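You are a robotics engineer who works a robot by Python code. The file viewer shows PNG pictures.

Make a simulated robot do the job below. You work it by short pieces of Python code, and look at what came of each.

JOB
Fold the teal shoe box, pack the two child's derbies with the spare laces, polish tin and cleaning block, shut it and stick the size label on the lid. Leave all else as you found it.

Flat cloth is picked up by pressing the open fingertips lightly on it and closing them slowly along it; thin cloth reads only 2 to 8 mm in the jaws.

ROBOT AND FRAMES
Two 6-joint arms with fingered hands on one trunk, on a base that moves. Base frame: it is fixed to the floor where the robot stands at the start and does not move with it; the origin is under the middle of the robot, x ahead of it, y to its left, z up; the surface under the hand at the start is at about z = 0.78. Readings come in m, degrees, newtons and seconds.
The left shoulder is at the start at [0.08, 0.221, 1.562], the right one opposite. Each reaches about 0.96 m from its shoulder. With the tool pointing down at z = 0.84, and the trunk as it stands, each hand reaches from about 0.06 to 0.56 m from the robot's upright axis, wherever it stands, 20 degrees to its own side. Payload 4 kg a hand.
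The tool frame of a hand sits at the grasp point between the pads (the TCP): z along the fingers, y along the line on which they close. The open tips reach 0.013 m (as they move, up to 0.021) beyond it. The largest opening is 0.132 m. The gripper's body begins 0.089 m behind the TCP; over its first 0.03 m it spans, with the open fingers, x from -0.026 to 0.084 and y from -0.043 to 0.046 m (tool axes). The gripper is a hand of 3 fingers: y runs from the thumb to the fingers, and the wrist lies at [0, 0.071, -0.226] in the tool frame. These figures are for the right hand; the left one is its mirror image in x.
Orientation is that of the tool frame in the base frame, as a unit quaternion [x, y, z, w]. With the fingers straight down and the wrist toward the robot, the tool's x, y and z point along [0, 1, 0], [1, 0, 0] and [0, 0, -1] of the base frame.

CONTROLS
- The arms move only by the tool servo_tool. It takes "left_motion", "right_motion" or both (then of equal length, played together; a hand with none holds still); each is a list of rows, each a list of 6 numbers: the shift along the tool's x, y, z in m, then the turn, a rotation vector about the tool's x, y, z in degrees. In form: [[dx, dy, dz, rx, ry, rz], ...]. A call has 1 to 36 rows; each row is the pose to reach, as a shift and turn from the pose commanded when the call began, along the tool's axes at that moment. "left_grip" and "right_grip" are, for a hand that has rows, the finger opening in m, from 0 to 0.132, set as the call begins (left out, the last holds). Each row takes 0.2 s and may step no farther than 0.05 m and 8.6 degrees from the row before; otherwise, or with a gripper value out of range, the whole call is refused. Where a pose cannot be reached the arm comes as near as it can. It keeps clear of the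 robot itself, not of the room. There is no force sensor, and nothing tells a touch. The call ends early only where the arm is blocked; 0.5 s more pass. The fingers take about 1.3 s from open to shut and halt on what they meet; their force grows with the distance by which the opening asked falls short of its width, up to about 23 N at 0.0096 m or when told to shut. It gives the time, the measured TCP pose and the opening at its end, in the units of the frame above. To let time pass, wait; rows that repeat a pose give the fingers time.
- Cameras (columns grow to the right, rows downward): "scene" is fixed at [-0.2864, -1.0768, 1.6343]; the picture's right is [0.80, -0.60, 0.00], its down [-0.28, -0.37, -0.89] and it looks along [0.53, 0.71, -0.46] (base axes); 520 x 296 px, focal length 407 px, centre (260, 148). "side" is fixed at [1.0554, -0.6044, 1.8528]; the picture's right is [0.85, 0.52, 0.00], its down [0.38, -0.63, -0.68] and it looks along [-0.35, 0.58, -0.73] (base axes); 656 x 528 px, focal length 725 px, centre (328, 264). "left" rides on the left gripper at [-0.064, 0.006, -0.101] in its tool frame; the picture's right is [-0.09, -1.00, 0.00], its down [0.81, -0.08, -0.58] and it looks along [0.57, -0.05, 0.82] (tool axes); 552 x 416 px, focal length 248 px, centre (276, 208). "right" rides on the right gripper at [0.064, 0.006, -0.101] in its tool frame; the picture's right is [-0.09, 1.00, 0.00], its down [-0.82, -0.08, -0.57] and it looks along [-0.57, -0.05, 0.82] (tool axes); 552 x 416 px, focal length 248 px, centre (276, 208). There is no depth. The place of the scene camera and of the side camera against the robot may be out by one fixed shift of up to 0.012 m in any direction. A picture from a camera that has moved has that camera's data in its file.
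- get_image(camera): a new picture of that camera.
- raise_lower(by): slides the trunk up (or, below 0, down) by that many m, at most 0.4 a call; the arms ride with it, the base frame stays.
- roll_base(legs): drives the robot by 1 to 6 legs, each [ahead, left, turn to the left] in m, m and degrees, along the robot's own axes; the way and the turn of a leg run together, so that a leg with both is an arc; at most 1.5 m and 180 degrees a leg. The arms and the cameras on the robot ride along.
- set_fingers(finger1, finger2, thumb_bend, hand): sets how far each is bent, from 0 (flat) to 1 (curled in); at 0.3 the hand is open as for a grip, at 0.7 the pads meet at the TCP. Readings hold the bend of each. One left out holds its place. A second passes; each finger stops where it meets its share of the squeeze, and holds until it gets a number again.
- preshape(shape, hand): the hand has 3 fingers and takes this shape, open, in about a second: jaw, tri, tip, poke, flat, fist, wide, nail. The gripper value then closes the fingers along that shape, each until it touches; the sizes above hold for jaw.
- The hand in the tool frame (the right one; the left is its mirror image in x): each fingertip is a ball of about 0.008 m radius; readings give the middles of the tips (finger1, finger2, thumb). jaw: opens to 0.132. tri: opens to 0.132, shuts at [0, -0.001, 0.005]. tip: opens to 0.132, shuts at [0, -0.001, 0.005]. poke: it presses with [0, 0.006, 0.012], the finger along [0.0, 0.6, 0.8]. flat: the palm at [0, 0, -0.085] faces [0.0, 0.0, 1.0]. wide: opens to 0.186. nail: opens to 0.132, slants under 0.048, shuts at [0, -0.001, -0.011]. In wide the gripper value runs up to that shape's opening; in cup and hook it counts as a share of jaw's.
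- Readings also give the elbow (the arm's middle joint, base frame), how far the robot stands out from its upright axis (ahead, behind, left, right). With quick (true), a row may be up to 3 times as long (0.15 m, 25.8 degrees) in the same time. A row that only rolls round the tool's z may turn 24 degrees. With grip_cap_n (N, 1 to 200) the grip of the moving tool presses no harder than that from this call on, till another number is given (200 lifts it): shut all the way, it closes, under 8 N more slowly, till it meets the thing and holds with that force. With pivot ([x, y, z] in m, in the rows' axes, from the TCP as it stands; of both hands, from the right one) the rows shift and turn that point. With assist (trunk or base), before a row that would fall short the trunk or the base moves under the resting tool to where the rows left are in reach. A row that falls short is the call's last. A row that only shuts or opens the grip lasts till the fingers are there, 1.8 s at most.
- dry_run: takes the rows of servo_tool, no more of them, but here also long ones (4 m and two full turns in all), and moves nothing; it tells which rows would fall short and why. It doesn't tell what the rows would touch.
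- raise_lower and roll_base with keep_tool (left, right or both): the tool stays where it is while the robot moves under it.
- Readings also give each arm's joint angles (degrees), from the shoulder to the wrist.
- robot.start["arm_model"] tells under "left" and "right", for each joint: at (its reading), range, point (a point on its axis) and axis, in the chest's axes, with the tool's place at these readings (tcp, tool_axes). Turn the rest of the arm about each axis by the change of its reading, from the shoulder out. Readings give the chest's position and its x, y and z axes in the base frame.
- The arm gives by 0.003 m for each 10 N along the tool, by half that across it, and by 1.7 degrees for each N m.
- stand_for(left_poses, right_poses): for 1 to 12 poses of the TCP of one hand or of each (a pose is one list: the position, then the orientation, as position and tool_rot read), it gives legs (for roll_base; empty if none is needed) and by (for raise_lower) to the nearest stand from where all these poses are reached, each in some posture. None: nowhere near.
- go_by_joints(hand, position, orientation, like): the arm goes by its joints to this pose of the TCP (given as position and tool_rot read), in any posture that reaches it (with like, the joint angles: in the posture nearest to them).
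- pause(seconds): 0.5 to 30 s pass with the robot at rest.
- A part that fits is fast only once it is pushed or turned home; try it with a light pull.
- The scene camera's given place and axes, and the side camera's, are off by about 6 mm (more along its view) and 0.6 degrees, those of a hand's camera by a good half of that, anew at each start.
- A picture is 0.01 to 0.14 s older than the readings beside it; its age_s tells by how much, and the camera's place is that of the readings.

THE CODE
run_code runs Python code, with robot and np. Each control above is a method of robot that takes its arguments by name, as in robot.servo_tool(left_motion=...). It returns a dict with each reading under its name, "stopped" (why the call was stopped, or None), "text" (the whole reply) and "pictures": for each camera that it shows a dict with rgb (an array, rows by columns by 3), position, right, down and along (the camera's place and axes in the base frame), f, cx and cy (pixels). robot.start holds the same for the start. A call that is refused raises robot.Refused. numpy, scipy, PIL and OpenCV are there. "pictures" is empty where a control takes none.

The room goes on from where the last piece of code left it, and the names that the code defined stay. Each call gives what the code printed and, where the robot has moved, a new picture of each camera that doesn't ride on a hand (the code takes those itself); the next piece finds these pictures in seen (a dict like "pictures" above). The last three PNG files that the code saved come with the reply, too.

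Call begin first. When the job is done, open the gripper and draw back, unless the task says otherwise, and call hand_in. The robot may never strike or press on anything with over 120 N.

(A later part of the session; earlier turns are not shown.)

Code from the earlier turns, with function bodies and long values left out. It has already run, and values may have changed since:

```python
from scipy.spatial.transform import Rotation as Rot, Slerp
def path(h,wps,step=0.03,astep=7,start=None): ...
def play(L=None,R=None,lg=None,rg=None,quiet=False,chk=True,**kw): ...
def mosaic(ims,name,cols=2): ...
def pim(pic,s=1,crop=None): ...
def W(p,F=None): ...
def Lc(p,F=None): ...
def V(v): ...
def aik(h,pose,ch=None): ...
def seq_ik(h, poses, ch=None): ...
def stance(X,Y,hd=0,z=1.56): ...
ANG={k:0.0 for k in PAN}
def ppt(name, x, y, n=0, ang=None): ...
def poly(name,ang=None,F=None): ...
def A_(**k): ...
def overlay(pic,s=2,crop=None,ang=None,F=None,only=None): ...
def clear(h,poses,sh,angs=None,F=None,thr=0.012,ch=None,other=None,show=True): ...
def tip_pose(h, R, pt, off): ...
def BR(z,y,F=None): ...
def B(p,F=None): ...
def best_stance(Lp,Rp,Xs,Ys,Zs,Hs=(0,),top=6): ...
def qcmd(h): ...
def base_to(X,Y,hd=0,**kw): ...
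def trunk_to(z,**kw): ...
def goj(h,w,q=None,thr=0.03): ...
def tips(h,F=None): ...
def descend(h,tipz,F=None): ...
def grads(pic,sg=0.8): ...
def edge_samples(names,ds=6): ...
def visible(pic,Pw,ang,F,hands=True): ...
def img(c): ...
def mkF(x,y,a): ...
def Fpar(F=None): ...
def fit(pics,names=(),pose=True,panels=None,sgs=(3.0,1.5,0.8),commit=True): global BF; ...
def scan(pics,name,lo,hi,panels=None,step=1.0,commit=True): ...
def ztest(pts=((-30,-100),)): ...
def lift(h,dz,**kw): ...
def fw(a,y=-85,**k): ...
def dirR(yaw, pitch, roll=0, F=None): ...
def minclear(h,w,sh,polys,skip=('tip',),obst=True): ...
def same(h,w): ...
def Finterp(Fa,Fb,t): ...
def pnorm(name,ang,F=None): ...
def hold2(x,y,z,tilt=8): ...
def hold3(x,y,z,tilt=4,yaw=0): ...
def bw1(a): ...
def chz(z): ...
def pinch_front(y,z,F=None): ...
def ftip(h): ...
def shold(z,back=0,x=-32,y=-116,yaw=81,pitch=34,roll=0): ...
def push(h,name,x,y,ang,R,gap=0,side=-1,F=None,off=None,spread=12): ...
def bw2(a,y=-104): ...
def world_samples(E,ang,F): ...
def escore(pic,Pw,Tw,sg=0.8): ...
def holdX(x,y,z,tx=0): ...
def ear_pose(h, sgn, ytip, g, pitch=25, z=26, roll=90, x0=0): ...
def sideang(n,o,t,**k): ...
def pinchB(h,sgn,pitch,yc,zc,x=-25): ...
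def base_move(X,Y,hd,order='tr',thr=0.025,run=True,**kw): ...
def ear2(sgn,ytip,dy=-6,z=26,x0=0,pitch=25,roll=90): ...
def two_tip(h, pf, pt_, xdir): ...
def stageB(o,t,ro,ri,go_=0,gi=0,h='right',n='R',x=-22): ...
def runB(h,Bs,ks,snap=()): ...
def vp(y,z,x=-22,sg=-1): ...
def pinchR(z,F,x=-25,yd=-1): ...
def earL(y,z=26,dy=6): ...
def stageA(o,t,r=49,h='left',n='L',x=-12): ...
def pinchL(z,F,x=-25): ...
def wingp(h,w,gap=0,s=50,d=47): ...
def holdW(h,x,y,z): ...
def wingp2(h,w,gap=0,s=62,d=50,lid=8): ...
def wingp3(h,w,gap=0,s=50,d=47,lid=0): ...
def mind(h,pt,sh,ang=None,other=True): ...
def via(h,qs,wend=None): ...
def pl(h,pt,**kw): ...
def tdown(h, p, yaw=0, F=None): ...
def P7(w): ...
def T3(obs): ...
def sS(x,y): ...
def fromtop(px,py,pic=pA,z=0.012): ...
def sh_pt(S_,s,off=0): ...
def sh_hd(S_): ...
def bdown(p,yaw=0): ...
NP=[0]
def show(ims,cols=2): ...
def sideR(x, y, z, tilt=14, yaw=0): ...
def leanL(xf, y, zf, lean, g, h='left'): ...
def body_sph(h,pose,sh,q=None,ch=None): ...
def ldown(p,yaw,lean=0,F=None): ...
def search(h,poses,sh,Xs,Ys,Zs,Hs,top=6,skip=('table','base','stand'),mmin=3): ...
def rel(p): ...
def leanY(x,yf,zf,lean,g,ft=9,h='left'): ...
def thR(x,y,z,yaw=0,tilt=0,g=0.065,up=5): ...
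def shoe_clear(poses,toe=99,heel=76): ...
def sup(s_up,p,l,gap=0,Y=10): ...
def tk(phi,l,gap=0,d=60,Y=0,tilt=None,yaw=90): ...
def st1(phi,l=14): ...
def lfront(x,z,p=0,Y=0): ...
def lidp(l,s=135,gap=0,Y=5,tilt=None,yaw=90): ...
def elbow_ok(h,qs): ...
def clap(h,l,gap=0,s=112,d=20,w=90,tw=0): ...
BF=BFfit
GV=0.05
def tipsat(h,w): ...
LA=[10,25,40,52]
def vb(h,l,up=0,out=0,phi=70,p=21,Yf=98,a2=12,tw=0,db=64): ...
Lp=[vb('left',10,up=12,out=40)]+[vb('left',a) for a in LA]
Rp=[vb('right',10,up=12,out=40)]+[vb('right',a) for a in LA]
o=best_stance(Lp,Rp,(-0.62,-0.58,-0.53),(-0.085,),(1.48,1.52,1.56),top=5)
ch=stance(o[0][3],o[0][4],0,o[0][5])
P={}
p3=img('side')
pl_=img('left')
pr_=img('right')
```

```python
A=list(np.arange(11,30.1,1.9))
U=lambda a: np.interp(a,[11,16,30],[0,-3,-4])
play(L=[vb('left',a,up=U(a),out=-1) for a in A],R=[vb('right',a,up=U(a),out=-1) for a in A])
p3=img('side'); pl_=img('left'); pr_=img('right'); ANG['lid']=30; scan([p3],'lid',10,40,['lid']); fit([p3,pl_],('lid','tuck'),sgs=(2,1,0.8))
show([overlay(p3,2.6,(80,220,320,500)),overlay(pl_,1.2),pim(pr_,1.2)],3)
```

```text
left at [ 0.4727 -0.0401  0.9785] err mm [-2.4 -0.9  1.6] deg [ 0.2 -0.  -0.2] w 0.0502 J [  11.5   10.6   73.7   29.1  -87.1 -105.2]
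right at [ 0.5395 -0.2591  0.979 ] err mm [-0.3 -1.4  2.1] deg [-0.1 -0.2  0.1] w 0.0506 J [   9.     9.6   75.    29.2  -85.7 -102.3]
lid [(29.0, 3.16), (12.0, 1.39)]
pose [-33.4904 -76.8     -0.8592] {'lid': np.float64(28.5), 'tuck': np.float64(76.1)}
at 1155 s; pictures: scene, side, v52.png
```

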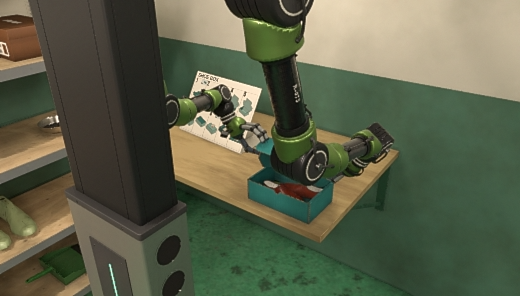

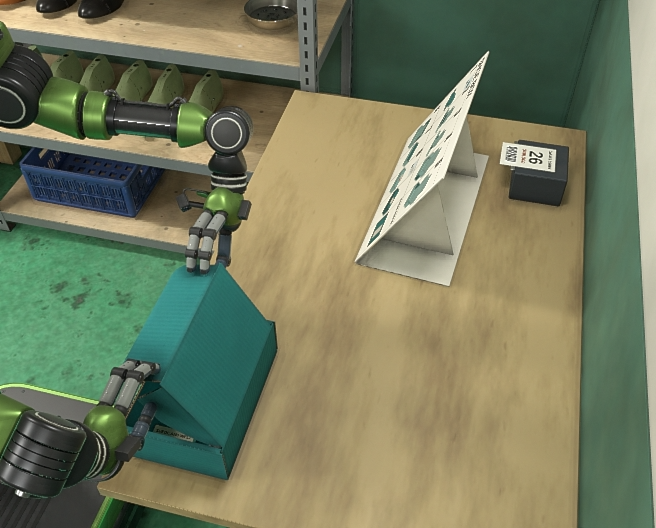

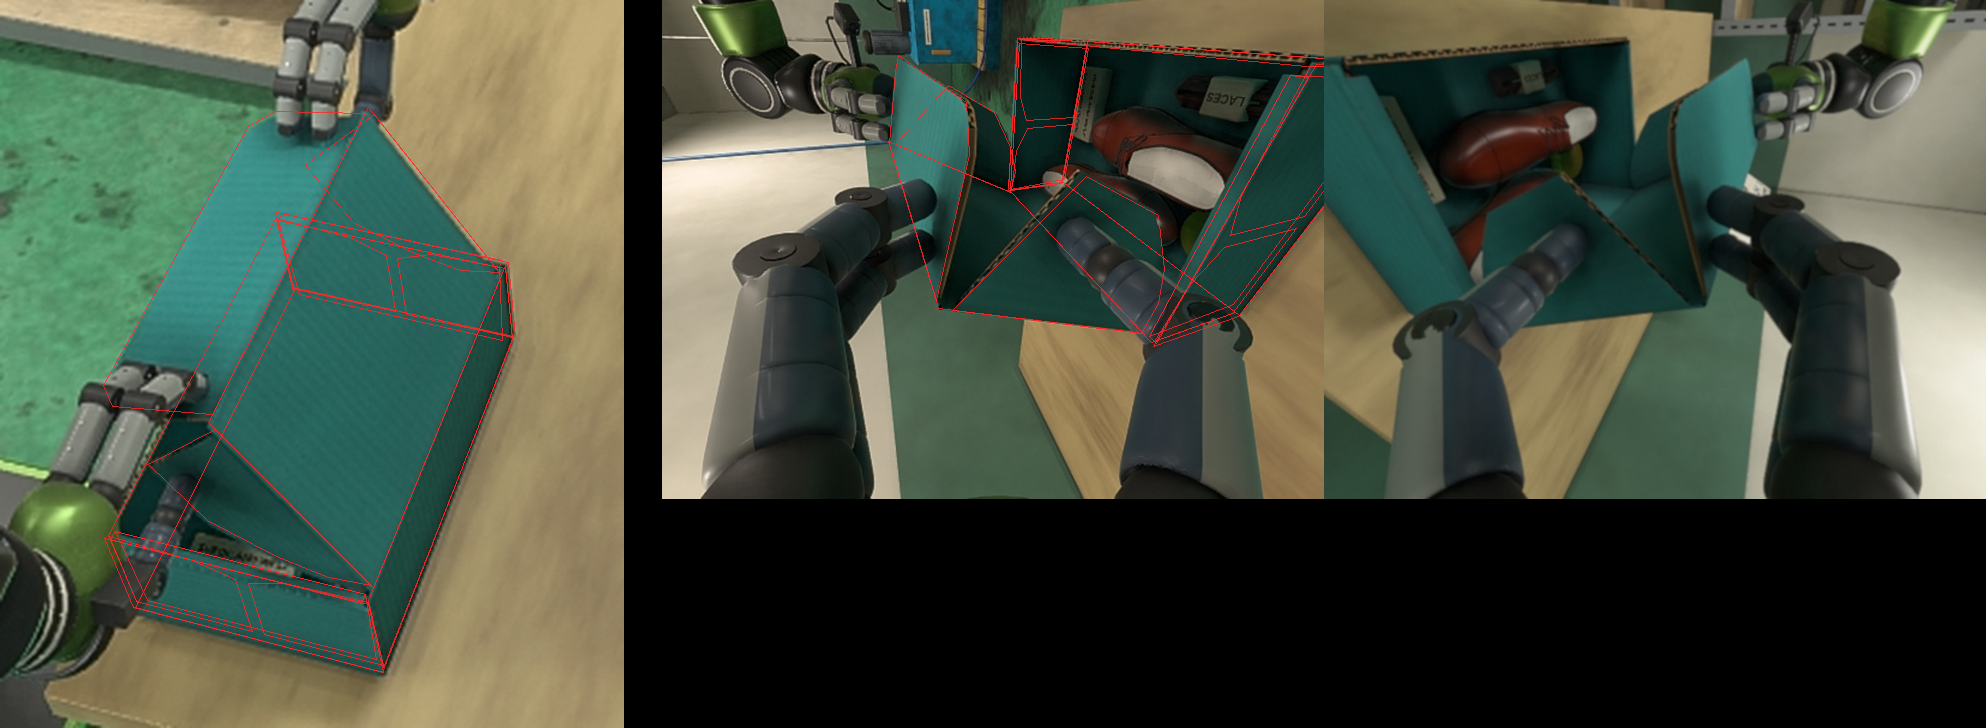

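```python
BF=mkF(-0.0318,-0.0805,-0.65)
A=list(np.arange(31,50.1,1.9))
def kw(a): return dict(up=-4,out=-1,a2=np.interp(a,[30,38],[12,7]),phi=np.interp(a,[30,38],[70,73]))
play(L=[vb('left',a,**kw(a)) for a in A],R=[vb('right',a,**kw(a)) for a in A])
p3=img('side'); pl_=img('left'); pr_=img('right'); ANG['lid']=48; scan([p3],'lid',20,60,['lid']); fit([p3],('lid','tuck'),sgs=(2,1,0.8))
show([overlay(p3,2.6,(80,220,320,500)),overlay(pl_,1.2),pim(pr_,1.2)],3)
```

```text
left at [ 0.4465 -0.0476  0.9395] err mm [-2.1 -0.8  2.2] deg [ 0.2 -0.2 -0.2] w 0.0502 J [  13.9    0.9   76.4   37.4  -66.5 -122.8]
right at [ 0.5104 -0.2661  0.9389] err mm [-2.5 -0.6  1.6] deg [ 0.  -0.4 -0.2] w 0.05 J [  10.7   -0.7   78.3   36.7  -64.2 -119. ]
lid [(47.0, 3.64), (23.0, 2.0)]
pose [-31.1309 -80.0088  -0.7815] {'lid': np.float64(47.8), 'tuck': np.float64(84.0)}
at 1158 s; pictures: scene, side, v53.png
```

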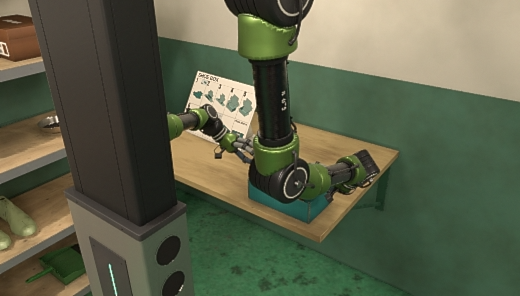

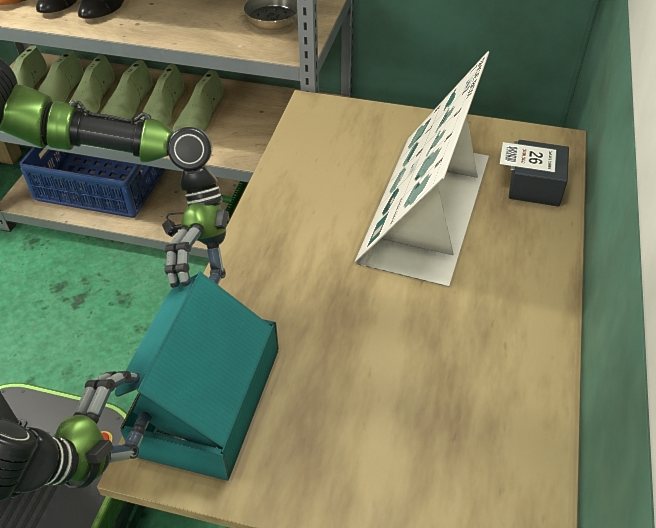

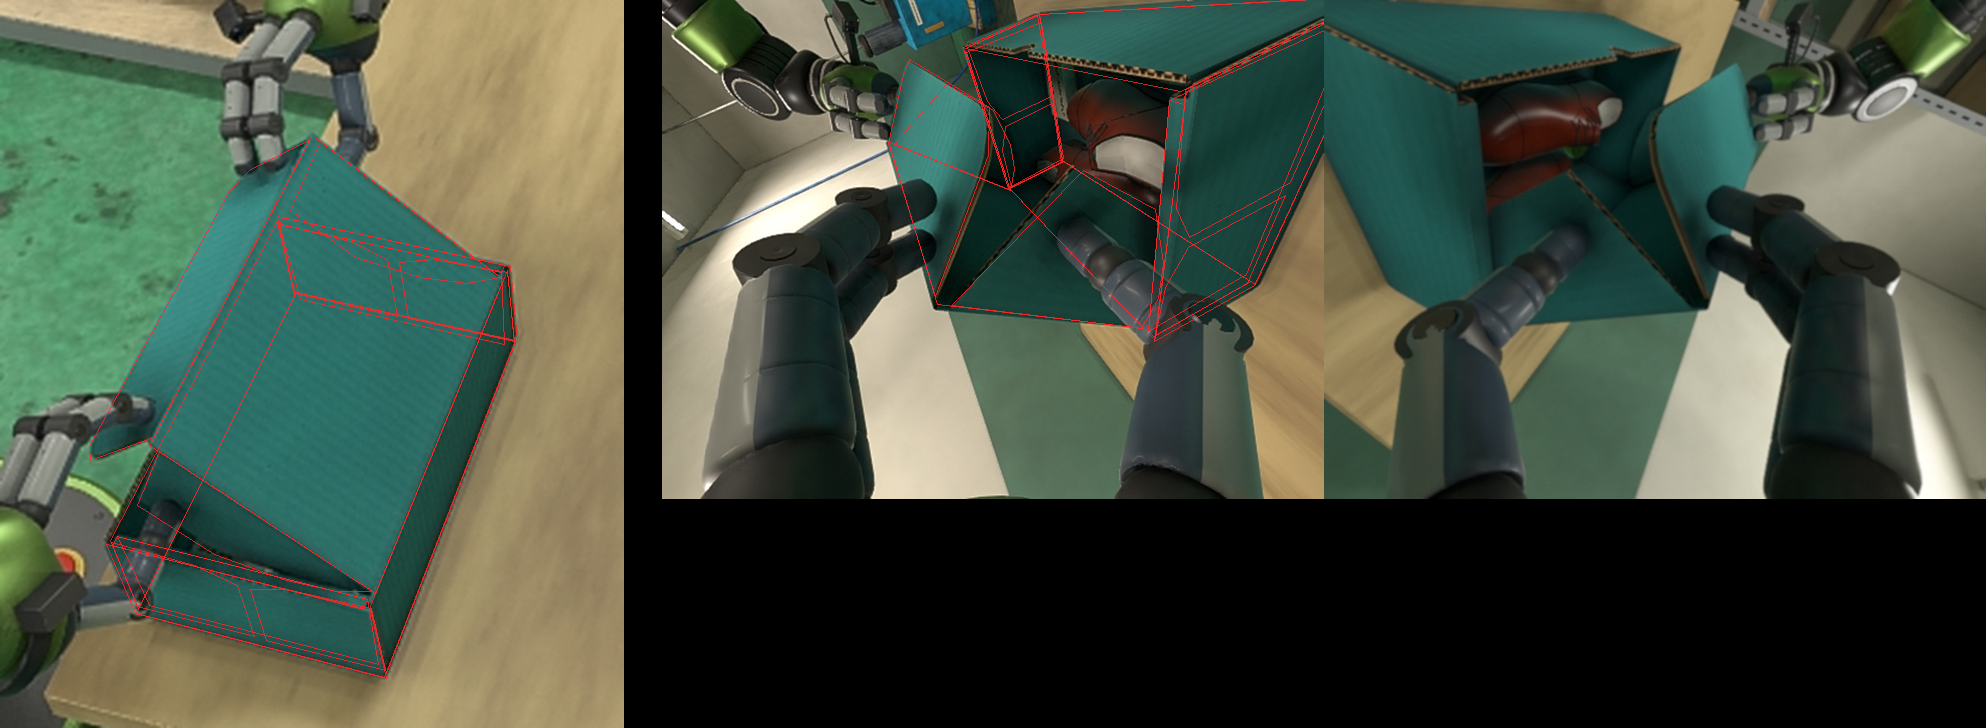

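```python
A=[51.5,53,54.5]
play(L=[vb('left',a,**kw(a)) for a in A],R=[vb('right',a,**kw(a)) for a in A])
p3=img('side'); ANG['lid']=52; fit([p3],('lid','tuck'),sgs=(2,1,0.8))
A=list(np.arange(53,23,-2.5))
def kw2(a): return dict(up=np.interp(a,[24,40,53],[8,0,-4]),out=np.interp(a,[40,53],[3,-1]),a2=7,phi=73)
play(L=[vb('left',a,**kw2(a)) for a in A],R=[vb('right',a,**kw2(a)) for a in A])
p3=img('side'); pl_=img('left'); pr_=img('right'); ANG.update(lid=32,tuck=71); scan([p3],'lid',15,55,['lid']); fit([p3],('lid','tuck'),sgs=(3,1.5,0.8))
show([overlay(p3,2.6,(80,220,320,500)),pim(pl_,1.2),pim(pr_,1.2)],3)
```

```text
left at [ 0.4433 -0.0472  0.9279] err mm [-1.   0.3  1. ] deg [-0.1 -0.3  0.1] w 0.0497 J [  14.7   -0.3   74.7   41.3  -61.7 -129. ]
right at [ 0.5067 -0.2666  0.9282] err mm [-1.4 -0.3  1.3] deg [-0.  -0.1  0.1] w 0.0491 J [  11.1   -1.9   76.9   40.   -59.3 -124.5]
pose [-28.3052 -79.4165  -1.004 ] {'lid': np.float64(52.4), 'tuck': np.float64(83.3)}
left at [ 0.4881 -0.0308  0.9961] err mm [-1.3 -1.3  0.3] deg [ 0.1 -0.1 -0. ] w 0.0493 J [  11.4   14.9   70.8   28.3  -92.4 -102.6]
right at [ 0.5528 -0.2562  0.996 ] err mm [-1.8  0.   0.2] deg [-0.3 -0.4 -0. ] w 0.0505 J [  8.8  12.7  74.   28.6 -91.  -98.4]
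lid [(22.0, 3.55), (44.0, 1.63), (54.0, 1.58)]
pose [-26.2076 -79.844   -1.26  ] {'lid': np.float64(23.0), 'tuck': np.float64(70.4)}
at 1162 s; pictures: scene, side, v54.png
```

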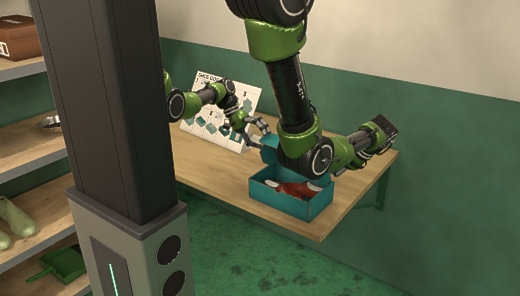

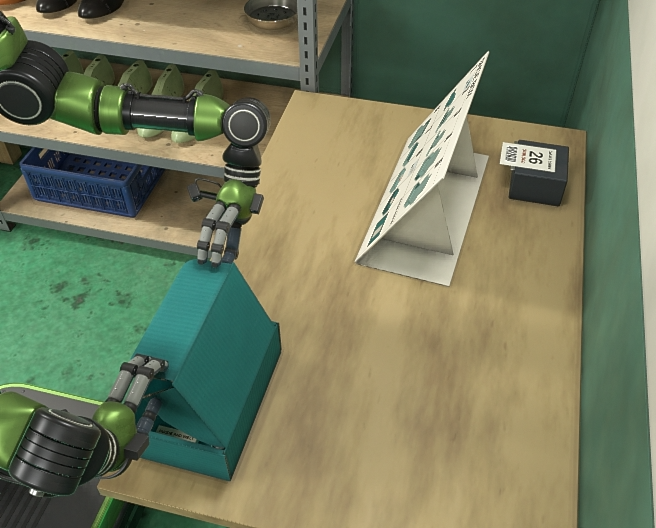

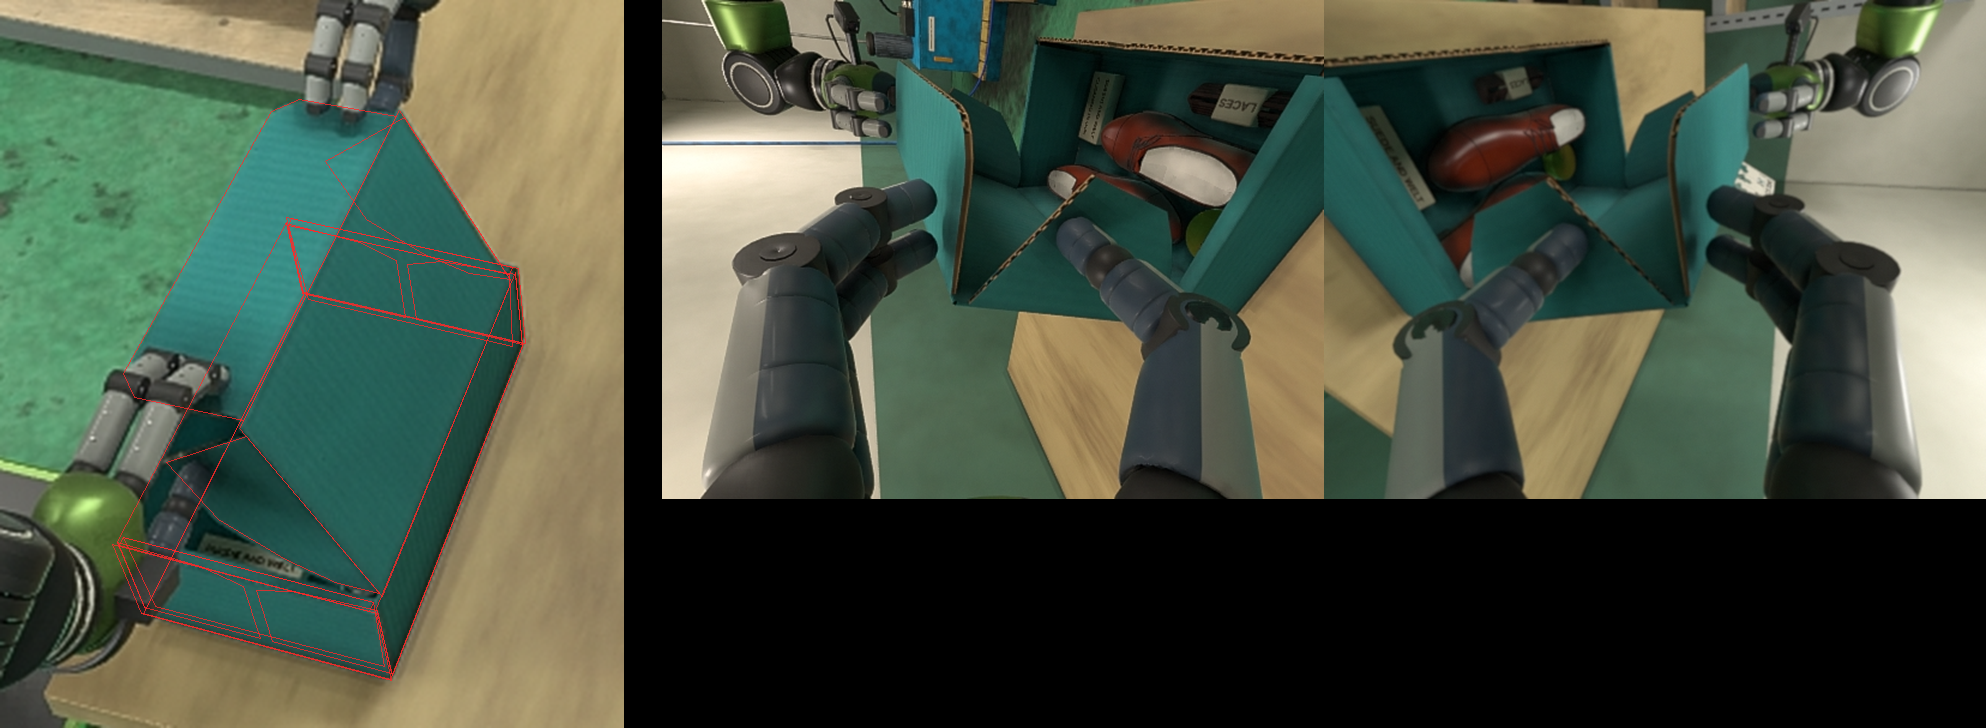

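```python
BFs=BF
A=list(np.arange(24,48.1,2))
def kw3(a): return dict(up=np.interp(a,[24,28,34],[3,-2,-4]),out=np.interp(a,[24,28],[1,-1]),a2=8,phi=72)
pL=path('left',[vb('left',24,**kw3(24))],0.004)+[vb('left',a,**kw3(a)) for a in A[1:]]; pR=path('right',[vb('right',24,**kw3(24))],0.004)+[vb('right',a,**kw3(a)) for a in A[1:]]
n=min(len(pL),len(pR)); play(L=pL[-n:],R=pR[-n:])
play(L=[vb('left',48,p=p,**kw3(48)) for p in (24,27,30,33)],R=[vb('right',48,p=p,**kw3(48)) for p in (24,27,30,33)])
p3=img('side'); ANG.update(lid=46,tuck=80); fit([p3],('lid','tuck'),sgs=(2,1,0.8),commit=False); pl0=img('left')
A=list(np.arange(46,27,-2))
def kw4(a): return dict(up=np.interp(a,[28,36,46],[14,2,-3]),out=-1,a2=8,phi=72,p=33)
print(seq_ik('left',[vb('left',a,**kw4(a)) for a in A])[0],seq_ik('right',[vb('right',a,**kw4(a)) for a in A])[0])
play(L=[vb('left',a,**kw4(a)) for a in A],R=[vb('right',a,**kw4(a)) for a in A])
p3=img('side'); pl_=img('left'); pr_=img('right'); ANG.update(lid=30,tuck=71); scan([p3],'lid',15,55,['lid']); fit([p3],('lid','tuck'),sgs=(3,1.5,0.8))
show([overlay(p3,2.6,(80,220,320,500)),pim(pl_,1.2),pim(pr_,1.2)],3)
```

```text
left at [ 0.454  -0.0437  0.9436] err mm [-2.5 -0.4  2.2] deg [ 0.2 -0.2 -0.3] w 0.0508 J [  13.7    2.9   75.    36.4  -68.8 -121.4]
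right at [ 0.5171 -0.2645  0.9429] err mm [-1.4 -1.9  1.5] deg [0.1 0.1 0. ] w 0.0504 J [  10.4    0.5   78.1   35.6  -66.3 -116.3]
left at [ 0.452  -0.0395  0.9463] err mm [-1.4 -1.2  1. ] deg [-0.1 -0.4 -0.1] w 0.0494 J [   9.9   -1.8   86.6   22.8  -67.7 -110. ]
right at [ 0.5183 -0.2689  0.947 ] err mm [-0.2 -0.5  1.7] deg [ 0.4  0.1 -0.1] w 0.0501 J [   6.1   -3.9   88.8   20.9  -65.7 -103.7]
pose [-24.4026 -79.7039  -1.2516] {'lid': np.float64(49.0), 'tuck': np.float64(71.7)}
21.15225705625984 21.98833188825469
left at [ 0.483  -0.0297  1.0037] err mm [-1.2 -0.1  1.1] deg [ 0.2 -0.  -0.3] w 0.0492 J [  7.5  11.3  83.   16.9 -94.4 -97.8]
right at [ 0.5481 -0.2609  1.0046] err mm [-1.2 -1.2  2. ] deg [-0.1 -0.2 -0.5] w 0.0501 J [  4.9   9.1  85.9  17.  -93.6 -92.6]
lid [(37.0, 3.57), (55.0, 1.78), (15.0, 1.73)]
pose [-24.2683 -79.7646  -1.2319] {'lid': np.float64(37.8), 'tuck': np.float64(70.2)}
at 1170 s; pictures: scene, side, v55.png
```

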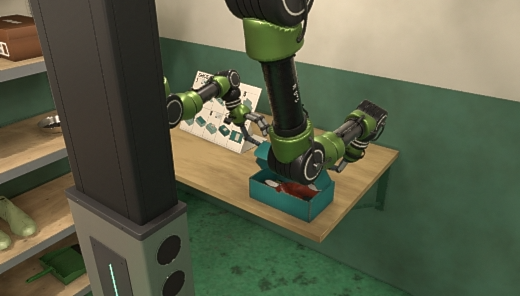

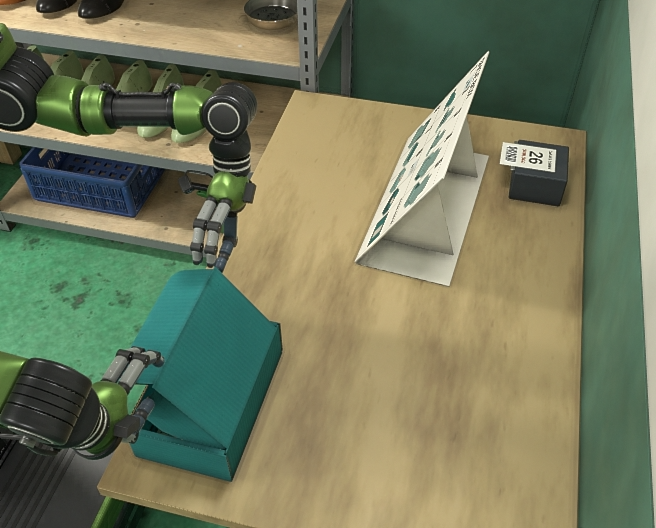

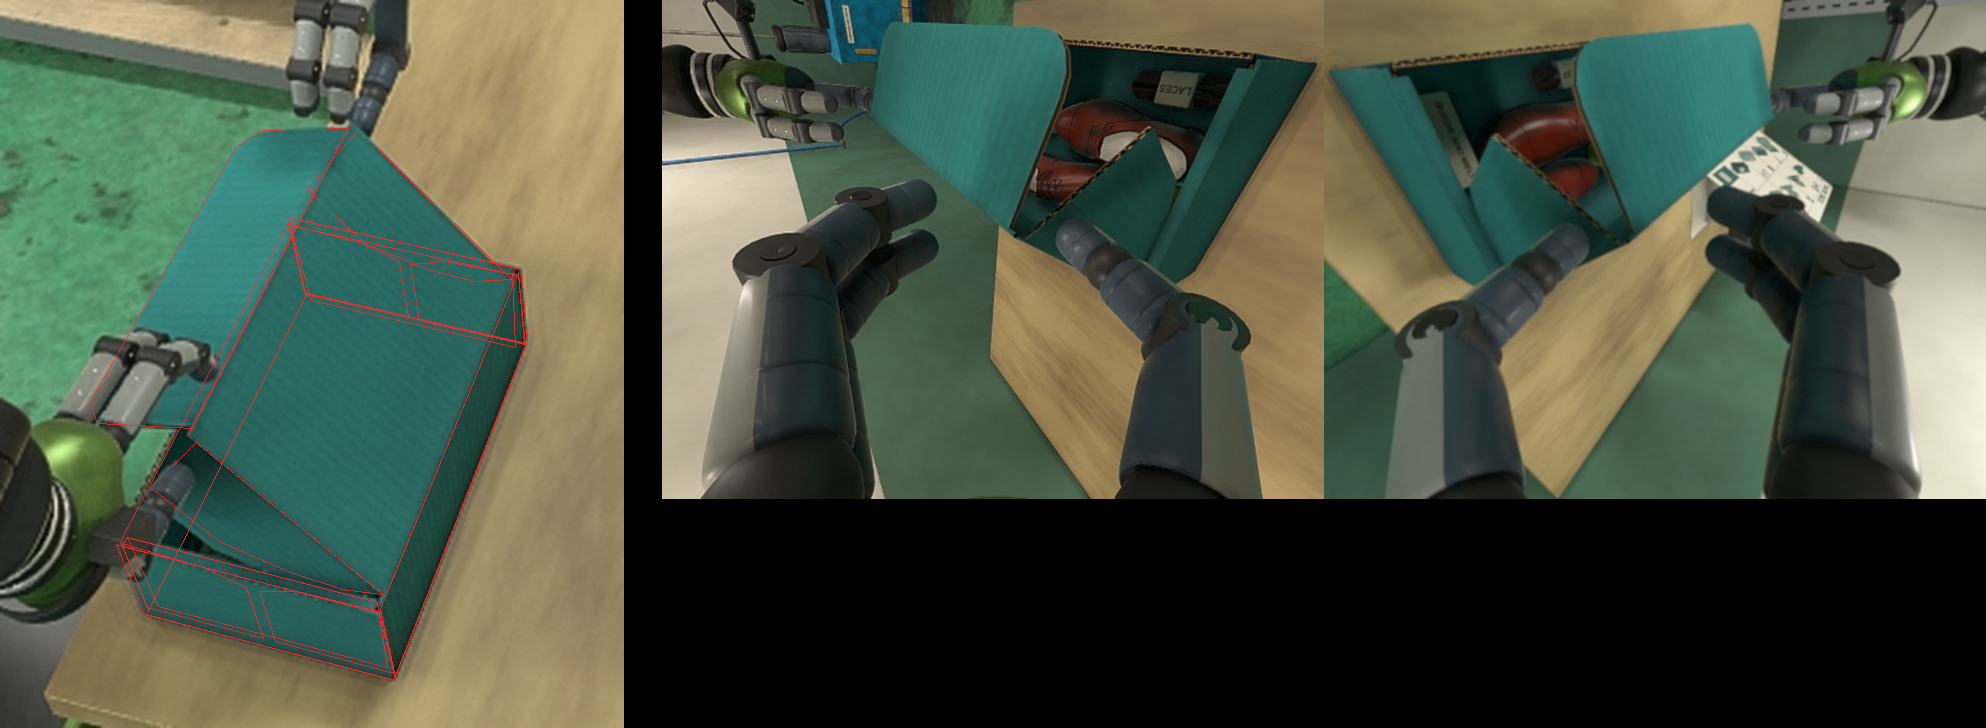

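```python
import inspect
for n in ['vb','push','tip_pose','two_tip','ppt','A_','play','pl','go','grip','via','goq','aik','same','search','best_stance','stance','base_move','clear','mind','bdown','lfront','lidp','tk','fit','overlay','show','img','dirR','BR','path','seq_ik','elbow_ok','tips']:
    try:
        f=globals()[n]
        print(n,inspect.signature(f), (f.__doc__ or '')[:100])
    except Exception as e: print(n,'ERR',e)
print(ANG)
print(BF)
ps=img('side'); pc=img('scene')
show([ps,pc],2)
```

```text
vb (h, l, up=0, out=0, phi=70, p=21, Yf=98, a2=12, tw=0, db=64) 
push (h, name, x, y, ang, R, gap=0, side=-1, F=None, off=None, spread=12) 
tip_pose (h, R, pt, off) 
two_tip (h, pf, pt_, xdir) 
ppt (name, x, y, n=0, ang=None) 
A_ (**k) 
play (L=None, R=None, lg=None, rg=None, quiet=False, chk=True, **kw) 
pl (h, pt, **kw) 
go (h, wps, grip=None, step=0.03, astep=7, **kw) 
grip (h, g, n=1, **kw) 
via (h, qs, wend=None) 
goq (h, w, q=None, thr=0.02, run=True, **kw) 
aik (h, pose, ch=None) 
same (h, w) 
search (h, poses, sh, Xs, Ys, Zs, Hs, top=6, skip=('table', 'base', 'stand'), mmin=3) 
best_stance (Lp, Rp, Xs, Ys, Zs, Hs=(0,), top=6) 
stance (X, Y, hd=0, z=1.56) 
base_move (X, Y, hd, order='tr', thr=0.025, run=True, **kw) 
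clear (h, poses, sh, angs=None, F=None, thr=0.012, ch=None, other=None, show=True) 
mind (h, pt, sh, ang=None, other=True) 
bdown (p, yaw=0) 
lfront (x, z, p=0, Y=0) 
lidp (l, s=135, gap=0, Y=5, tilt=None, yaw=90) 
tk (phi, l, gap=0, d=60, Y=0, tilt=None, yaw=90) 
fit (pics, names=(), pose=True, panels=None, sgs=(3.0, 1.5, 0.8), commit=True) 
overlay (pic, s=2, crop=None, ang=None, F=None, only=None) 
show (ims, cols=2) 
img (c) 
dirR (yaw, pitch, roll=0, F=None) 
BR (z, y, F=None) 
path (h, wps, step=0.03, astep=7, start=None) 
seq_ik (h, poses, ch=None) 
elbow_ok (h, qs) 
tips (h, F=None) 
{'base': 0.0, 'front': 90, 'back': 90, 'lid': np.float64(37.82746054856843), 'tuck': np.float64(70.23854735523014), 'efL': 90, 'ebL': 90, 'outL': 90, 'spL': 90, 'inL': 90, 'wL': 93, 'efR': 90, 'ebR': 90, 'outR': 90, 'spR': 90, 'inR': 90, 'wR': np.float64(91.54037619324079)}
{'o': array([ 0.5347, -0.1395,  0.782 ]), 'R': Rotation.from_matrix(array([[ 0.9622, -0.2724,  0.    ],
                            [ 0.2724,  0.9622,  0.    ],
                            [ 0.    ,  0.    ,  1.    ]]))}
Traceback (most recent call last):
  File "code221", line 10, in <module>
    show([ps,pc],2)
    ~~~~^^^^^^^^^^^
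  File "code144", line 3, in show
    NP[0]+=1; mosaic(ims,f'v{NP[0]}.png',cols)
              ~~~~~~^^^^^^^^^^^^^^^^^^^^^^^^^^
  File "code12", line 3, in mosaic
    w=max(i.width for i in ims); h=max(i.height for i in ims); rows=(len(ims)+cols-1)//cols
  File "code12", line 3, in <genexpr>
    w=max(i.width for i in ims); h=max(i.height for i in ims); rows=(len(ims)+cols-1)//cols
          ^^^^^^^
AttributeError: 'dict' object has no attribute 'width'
at 1170 s; pictures: none, as the robot has not moved
```

```python
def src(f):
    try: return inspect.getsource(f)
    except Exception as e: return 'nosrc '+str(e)
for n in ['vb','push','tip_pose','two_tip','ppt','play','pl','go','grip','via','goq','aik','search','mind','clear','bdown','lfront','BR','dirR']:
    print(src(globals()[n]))
show([overlay(ps,2),pim(pc,2)],2)
```

```text
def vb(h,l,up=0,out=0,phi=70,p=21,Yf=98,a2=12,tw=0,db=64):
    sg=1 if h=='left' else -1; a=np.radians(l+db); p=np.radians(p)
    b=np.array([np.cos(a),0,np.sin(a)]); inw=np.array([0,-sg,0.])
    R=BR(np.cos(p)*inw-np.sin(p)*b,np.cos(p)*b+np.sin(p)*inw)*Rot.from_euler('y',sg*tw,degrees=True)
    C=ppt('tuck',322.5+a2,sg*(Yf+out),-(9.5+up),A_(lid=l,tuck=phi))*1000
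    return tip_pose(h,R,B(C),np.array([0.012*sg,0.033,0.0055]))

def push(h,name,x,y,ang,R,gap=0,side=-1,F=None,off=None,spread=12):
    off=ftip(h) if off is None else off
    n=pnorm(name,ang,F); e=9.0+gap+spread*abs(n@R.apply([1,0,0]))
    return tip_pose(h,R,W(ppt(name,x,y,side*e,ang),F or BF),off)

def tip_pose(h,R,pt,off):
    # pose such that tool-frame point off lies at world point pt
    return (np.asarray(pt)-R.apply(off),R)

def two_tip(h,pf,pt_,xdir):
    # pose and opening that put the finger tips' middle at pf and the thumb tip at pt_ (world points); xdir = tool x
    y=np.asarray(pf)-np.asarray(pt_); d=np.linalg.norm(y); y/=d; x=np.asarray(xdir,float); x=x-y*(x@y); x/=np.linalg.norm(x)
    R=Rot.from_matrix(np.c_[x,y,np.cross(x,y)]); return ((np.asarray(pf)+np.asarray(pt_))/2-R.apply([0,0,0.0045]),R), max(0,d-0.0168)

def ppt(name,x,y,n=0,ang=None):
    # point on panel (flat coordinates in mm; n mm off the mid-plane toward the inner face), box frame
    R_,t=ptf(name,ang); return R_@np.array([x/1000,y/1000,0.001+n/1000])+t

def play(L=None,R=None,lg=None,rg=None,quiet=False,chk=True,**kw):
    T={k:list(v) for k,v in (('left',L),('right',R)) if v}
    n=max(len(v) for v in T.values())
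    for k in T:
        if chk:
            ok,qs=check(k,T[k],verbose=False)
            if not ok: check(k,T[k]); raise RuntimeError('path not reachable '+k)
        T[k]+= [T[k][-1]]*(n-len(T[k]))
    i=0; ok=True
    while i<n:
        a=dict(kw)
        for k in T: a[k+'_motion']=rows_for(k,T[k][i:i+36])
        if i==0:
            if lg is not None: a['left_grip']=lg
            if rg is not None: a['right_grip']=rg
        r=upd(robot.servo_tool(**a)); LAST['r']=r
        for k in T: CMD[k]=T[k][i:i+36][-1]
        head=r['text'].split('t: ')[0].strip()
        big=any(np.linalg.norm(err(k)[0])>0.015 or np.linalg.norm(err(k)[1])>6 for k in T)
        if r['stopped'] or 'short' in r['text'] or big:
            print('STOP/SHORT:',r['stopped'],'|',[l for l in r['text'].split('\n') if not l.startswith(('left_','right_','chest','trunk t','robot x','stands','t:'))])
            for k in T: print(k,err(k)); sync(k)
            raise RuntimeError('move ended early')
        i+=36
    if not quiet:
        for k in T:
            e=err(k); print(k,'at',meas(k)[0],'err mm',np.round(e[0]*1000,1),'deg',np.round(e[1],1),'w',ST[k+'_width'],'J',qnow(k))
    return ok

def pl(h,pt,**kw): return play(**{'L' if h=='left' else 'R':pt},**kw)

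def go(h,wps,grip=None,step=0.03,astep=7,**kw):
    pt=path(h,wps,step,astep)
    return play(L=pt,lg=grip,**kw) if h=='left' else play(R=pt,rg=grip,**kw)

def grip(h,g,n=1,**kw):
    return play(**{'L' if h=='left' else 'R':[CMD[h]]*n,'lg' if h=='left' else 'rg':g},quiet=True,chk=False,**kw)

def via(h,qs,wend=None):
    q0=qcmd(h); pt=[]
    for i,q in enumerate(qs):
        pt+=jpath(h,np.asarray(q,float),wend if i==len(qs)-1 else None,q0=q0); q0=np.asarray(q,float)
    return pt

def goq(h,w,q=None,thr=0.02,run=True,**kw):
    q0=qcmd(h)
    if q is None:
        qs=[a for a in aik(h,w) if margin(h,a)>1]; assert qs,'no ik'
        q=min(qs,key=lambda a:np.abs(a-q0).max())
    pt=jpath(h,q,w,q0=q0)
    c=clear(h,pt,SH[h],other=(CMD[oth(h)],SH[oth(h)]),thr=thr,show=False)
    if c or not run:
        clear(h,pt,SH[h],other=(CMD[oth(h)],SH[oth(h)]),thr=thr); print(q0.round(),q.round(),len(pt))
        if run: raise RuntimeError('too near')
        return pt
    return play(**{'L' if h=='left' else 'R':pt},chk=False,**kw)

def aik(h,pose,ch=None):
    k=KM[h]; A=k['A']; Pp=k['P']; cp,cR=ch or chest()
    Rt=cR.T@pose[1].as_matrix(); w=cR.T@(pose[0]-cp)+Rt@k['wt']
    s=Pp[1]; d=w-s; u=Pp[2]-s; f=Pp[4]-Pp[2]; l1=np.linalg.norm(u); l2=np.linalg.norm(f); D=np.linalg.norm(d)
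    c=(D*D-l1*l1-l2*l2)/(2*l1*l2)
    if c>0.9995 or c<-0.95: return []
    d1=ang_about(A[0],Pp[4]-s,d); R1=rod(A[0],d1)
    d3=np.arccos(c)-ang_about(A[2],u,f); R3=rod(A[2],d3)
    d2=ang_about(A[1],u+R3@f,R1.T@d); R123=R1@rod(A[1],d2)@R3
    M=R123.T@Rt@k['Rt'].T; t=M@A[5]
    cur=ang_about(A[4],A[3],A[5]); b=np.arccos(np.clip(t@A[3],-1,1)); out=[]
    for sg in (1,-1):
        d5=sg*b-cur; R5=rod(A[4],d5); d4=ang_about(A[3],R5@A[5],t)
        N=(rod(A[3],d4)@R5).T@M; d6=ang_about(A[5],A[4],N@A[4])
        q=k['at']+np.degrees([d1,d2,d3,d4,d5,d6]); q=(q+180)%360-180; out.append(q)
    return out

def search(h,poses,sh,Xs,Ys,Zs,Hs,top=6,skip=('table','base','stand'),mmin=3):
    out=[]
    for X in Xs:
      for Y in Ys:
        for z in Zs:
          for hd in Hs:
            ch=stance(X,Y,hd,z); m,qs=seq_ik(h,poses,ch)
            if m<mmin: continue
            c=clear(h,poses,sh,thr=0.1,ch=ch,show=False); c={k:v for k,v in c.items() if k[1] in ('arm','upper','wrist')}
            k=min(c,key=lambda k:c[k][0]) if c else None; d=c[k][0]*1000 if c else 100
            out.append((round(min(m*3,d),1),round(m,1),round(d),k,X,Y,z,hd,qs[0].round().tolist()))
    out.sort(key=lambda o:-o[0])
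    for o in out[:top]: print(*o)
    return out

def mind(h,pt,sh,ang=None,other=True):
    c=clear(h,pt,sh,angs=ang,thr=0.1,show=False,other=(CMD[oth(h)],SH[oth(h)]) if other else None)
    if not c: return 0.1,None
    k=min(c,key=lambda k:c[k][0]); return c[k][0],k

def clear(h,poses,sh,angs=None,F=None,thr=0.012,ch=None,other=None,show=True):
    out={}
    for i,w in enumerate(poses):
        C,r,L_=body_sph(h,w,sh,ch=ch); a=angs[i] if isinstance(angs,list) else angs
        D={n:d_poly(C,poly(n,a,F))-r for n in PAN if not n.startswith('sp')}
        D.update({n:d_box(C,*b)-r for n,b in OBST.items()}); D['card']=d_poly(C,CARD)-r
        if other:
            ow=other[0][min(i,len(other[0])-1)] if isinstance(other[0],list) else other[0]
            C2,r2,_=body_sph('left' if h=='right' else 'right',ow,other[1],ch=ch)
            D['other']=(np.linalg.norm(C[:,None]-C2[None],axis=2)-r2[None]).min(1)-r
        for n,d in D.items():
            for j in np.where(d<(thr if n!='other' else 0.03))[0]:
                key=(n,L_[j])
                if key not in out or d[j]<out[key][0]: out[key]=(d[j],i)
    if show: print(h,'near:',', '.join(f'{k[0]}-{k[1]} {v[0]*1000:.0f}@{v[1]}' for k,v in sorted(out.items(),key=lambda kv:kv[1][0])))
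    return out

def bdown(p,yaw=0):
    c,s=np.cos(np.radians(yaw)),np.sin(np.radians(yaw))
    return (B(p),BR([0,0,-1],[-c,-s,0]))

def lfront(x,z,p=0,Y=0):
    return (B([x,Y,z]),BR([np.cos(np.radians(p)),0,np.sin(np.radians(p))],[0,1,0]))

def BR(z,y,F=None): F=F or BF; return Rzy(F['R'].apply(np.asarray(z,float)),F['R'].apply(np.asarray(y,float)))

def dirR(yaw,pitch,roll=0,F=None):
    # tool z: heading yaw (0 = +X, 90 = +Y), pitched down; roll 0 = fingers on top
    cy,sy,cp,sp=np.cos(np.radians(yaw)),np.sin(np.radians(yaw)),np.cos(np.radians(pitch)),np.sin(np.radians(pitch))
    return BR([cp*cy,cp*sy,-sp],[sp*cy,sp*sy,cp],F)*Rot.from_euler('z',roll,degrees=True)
at 1170 s; pictures: none, as the robot has not moved
```

View /tmp

```text
4.0K	/tmp
```

```python
import os
print(os.getcwd(), NP, sorted([f for f in os.listdir('.') if f.endswith('.png')])[-8:])
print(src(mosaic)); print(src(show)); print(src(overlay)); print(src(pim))
NP[0]+=500
show([overlay(ps,2)],1); show([pim(pc,2)],1)
```

```text
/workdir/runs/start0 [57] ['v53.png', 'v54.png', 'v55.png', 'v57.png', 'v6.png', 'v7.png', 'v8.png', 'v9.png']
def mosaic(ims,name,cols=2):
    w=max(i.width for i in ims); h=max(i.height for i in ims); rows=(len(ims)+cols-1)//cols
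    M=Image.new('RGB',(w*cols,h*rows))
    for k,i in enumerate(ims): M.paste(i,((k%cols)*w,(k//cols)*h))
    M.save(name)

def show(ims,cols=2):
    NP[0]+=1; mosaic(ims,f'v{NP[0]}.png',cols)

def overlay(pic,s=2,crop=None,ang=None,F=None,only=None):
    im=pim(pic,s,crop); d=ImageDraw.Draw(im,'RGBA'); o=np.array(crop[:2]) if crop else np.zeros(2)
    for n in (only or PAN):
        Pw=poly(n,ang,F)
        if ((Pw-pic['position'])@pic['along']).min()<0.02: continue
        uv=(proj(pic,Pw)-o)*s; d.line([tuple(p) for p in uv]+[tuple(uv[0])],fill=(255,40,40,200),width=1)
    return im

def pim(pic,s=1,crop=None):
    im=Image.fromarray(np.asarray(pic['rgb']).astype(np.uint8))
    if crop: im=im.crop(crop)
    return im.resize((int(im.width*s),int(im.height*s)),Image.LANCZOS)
at 1170 s; pictures: v558.png, v559.png
```

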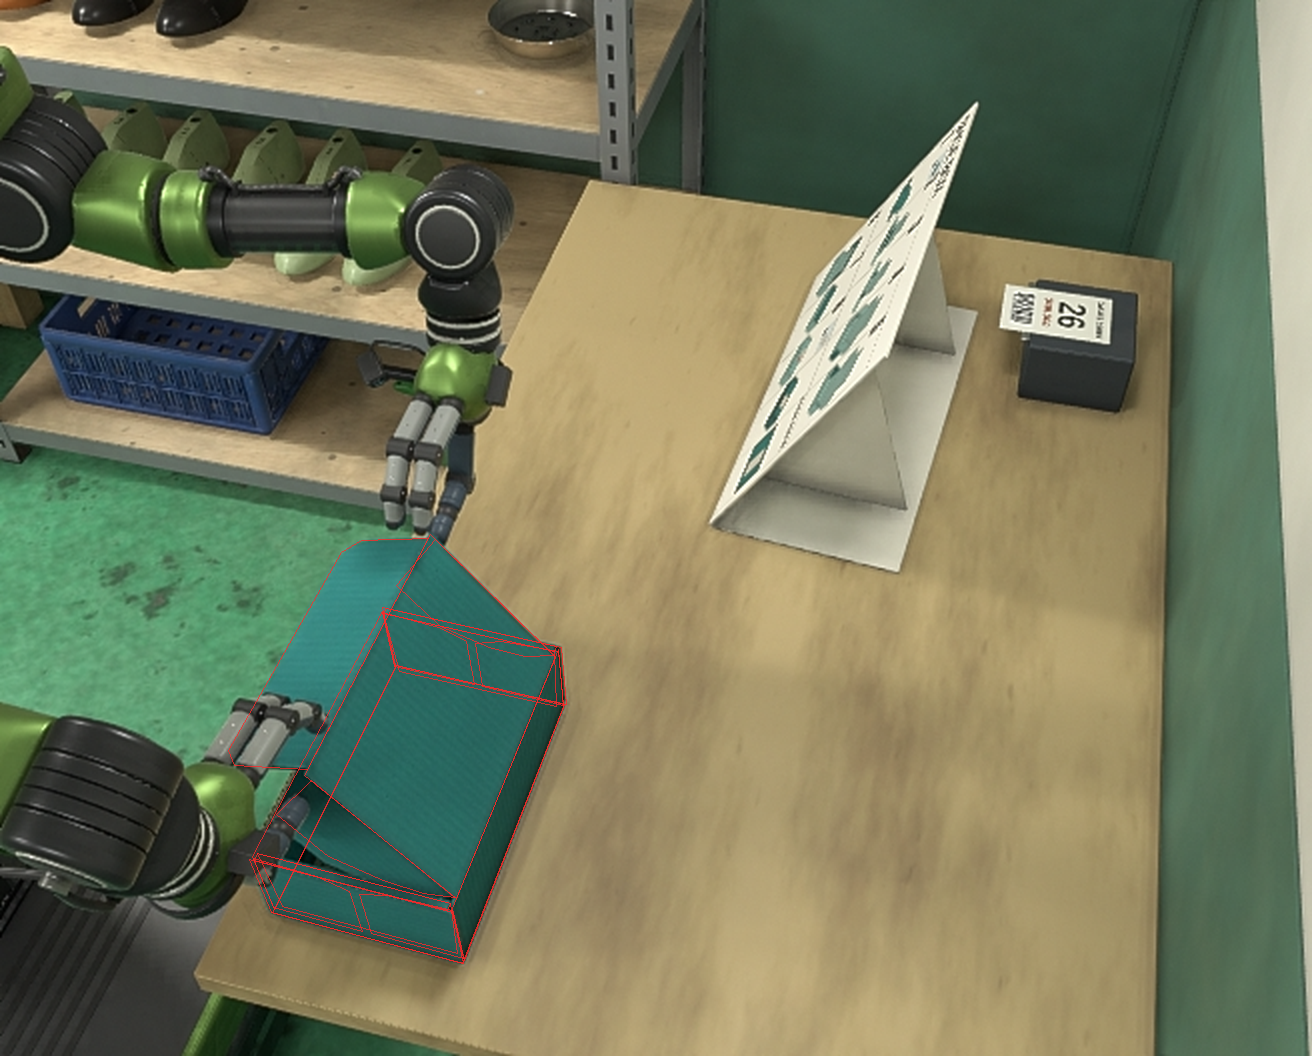

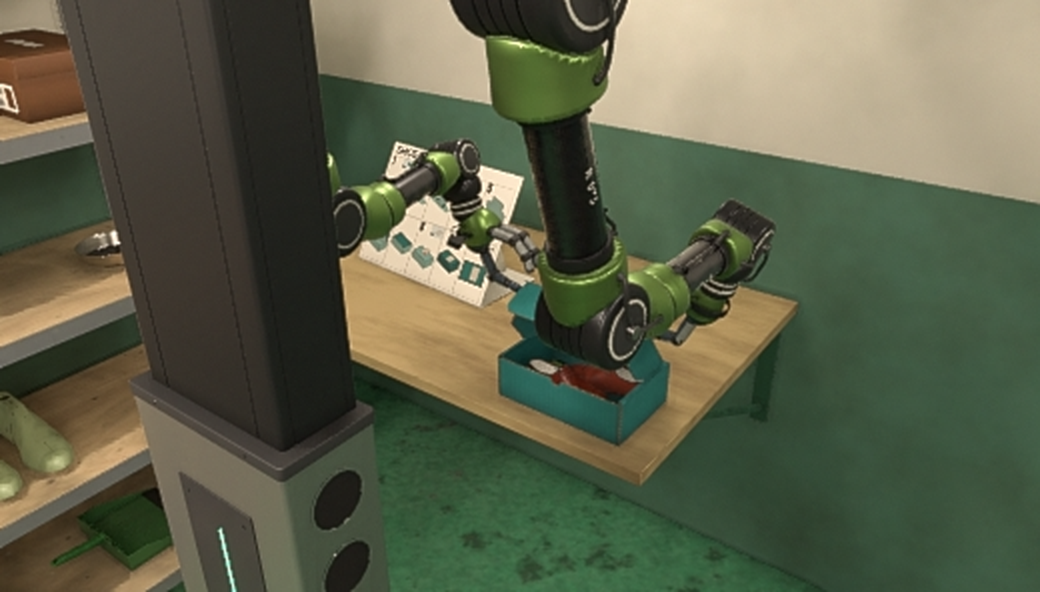

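```python
def CL(l,ph,gf=0,gt=0,af=13,at=58,Y=0):
    A=A_(lid=l,tuck=ph)
    pf=W(ppt('lid',322.5-af,Y,-(9+gf),A),BF); pt_=W(ppt('tuck',322.5+at,Y,-(9+gt),A),BF)
    return two_tip('left',pf,pt_,BF['R'].apply([0,1,0]))
def pitch_of(w): 
    z=V(w[1].apply([0,0,1]),BF) if False else BF['R'].inv().apply(w[1].apply([0,0,1])); return np.degrees(np.arctan2(-z[2],z[0]))
for l,ph in [(38,70),(42,80),(46,90),(52,100),(58,106),(62,106),(66,104),(70,101)]:
    w,g=CL(l,ph); A=A_(lid=l,tuck=ph)
    print(l,ph,'tcp',(Lc(w[0],BF)*1000).round(0),'pitch',round(pitch_of(w),1),'g',round(g*1000,1),'tuck tip',(ppt('tuck',399,0,0,A)*1000).round(1))
print((poly('front')[:]*1).shape,(Lc(poly('front'),BF)*1000).round(1)); print((Lc(poly('back'),BF)*1000).round(1))
Lp=[CL(l,ph)[0] for l,ph in [(38,70),(46,90),(58,106),(62,106),(66,104)]]
Lp+=[(B([-70,0,90]),dirR(0,35)),(B([-70,0,90]),dirR(0,60))]
Rp=[bdown([92,0,62],90),bdown([130,0,200],90)]
o=best_stance(Lp,Rp,np.arange(-0.85,-0.39,0.05),np.arange(-0.35,0.06,0.05),[1.35,1.45,1.56],Hs=(-20,0,20),top=12)
```

```text
38 70 tcp [-39.   0. 206.] pitch 86.3 g 56.4 tuck tip [-89.6   0.  185.2]
42 80 tcp [-46.  -0. 193.] pitch 74.3 g 55.2 tuck tip [-90.3   0.  161.1]
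46 90 tcp [-51.  -0. 179.] pitch 62.2 g 53.7 tuck tip [-86.5   0.  138.9]
52 100 tcp [-57.  -0. 161.] pitch 47.9 g 51.9 tuck tip [-80.2   0.  113.8]
58 106 tcp [-62.   0. 144.] pitch 36.8 g 50.7 tuck tip [-74.9   0.   94.2]
62 106 tcp [-66.   0. 134.] pitch 32.8 g 50.7 tuck tip [-75.3   0.   83.3]
66 104 tcp [-70.  -0. 124.] pitch 30.5 g 51.1 tuck tip [-77.5   0.   72.8]
70 101 tcp [-74.  -0. 114.] pitch 29.0 g 51.7 tuck tip [-80.4   0.   62.3]
(4, 3) [[ -81. -125.    1.]
 [ -81.  125.    1.]
 [ -81.  125.   83.]
 [ -81. -125.   83.]]
[[  81.  -125.     1. ]
 [  81.  -125.    83.5]
 [  81.   125.    83.5]
 [  81.   125.     1. ]]
[ 8.5   8.5  24.8  -0.55 -0.    1.56 20.  ]
[ 4.8   4.8  18.4  -0.5   0.05  1.56 20.  ]
[-0.5  -0.5  28.7  -0.55 -0.05  1.56 20.  ]
[-1.1  -1.1  26.9  -0.65 -0.1   1.45 20.  ]
[-1.5  -1.5  16.7  -0.45  0.05  1.56 20.  ]
[-2.3  -2.3  22.5  -0.5  -0.    1.56 20.  ]
[-3.7  -3.7  14.7  -0.6  -0.    1.45 20.  ]
[-4.3  -4.3  15.8  -0.4   0.05  1.56 20.  ]
[-4.7  -4.7  25.4  -0.5   0.05  1.56  0.  ]
[-5.5  -5.5  32.8  -0.55 -0.1   1.56 20.  ]
[-6.2  -6.2  22.5  -0.45  0.05  1.56  0.  ]
[-6.3  -6.3  20.7  -0.4   0.05  1.56  0.  ]
at 1170 s; pictures: none, as the robot has not moved
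```

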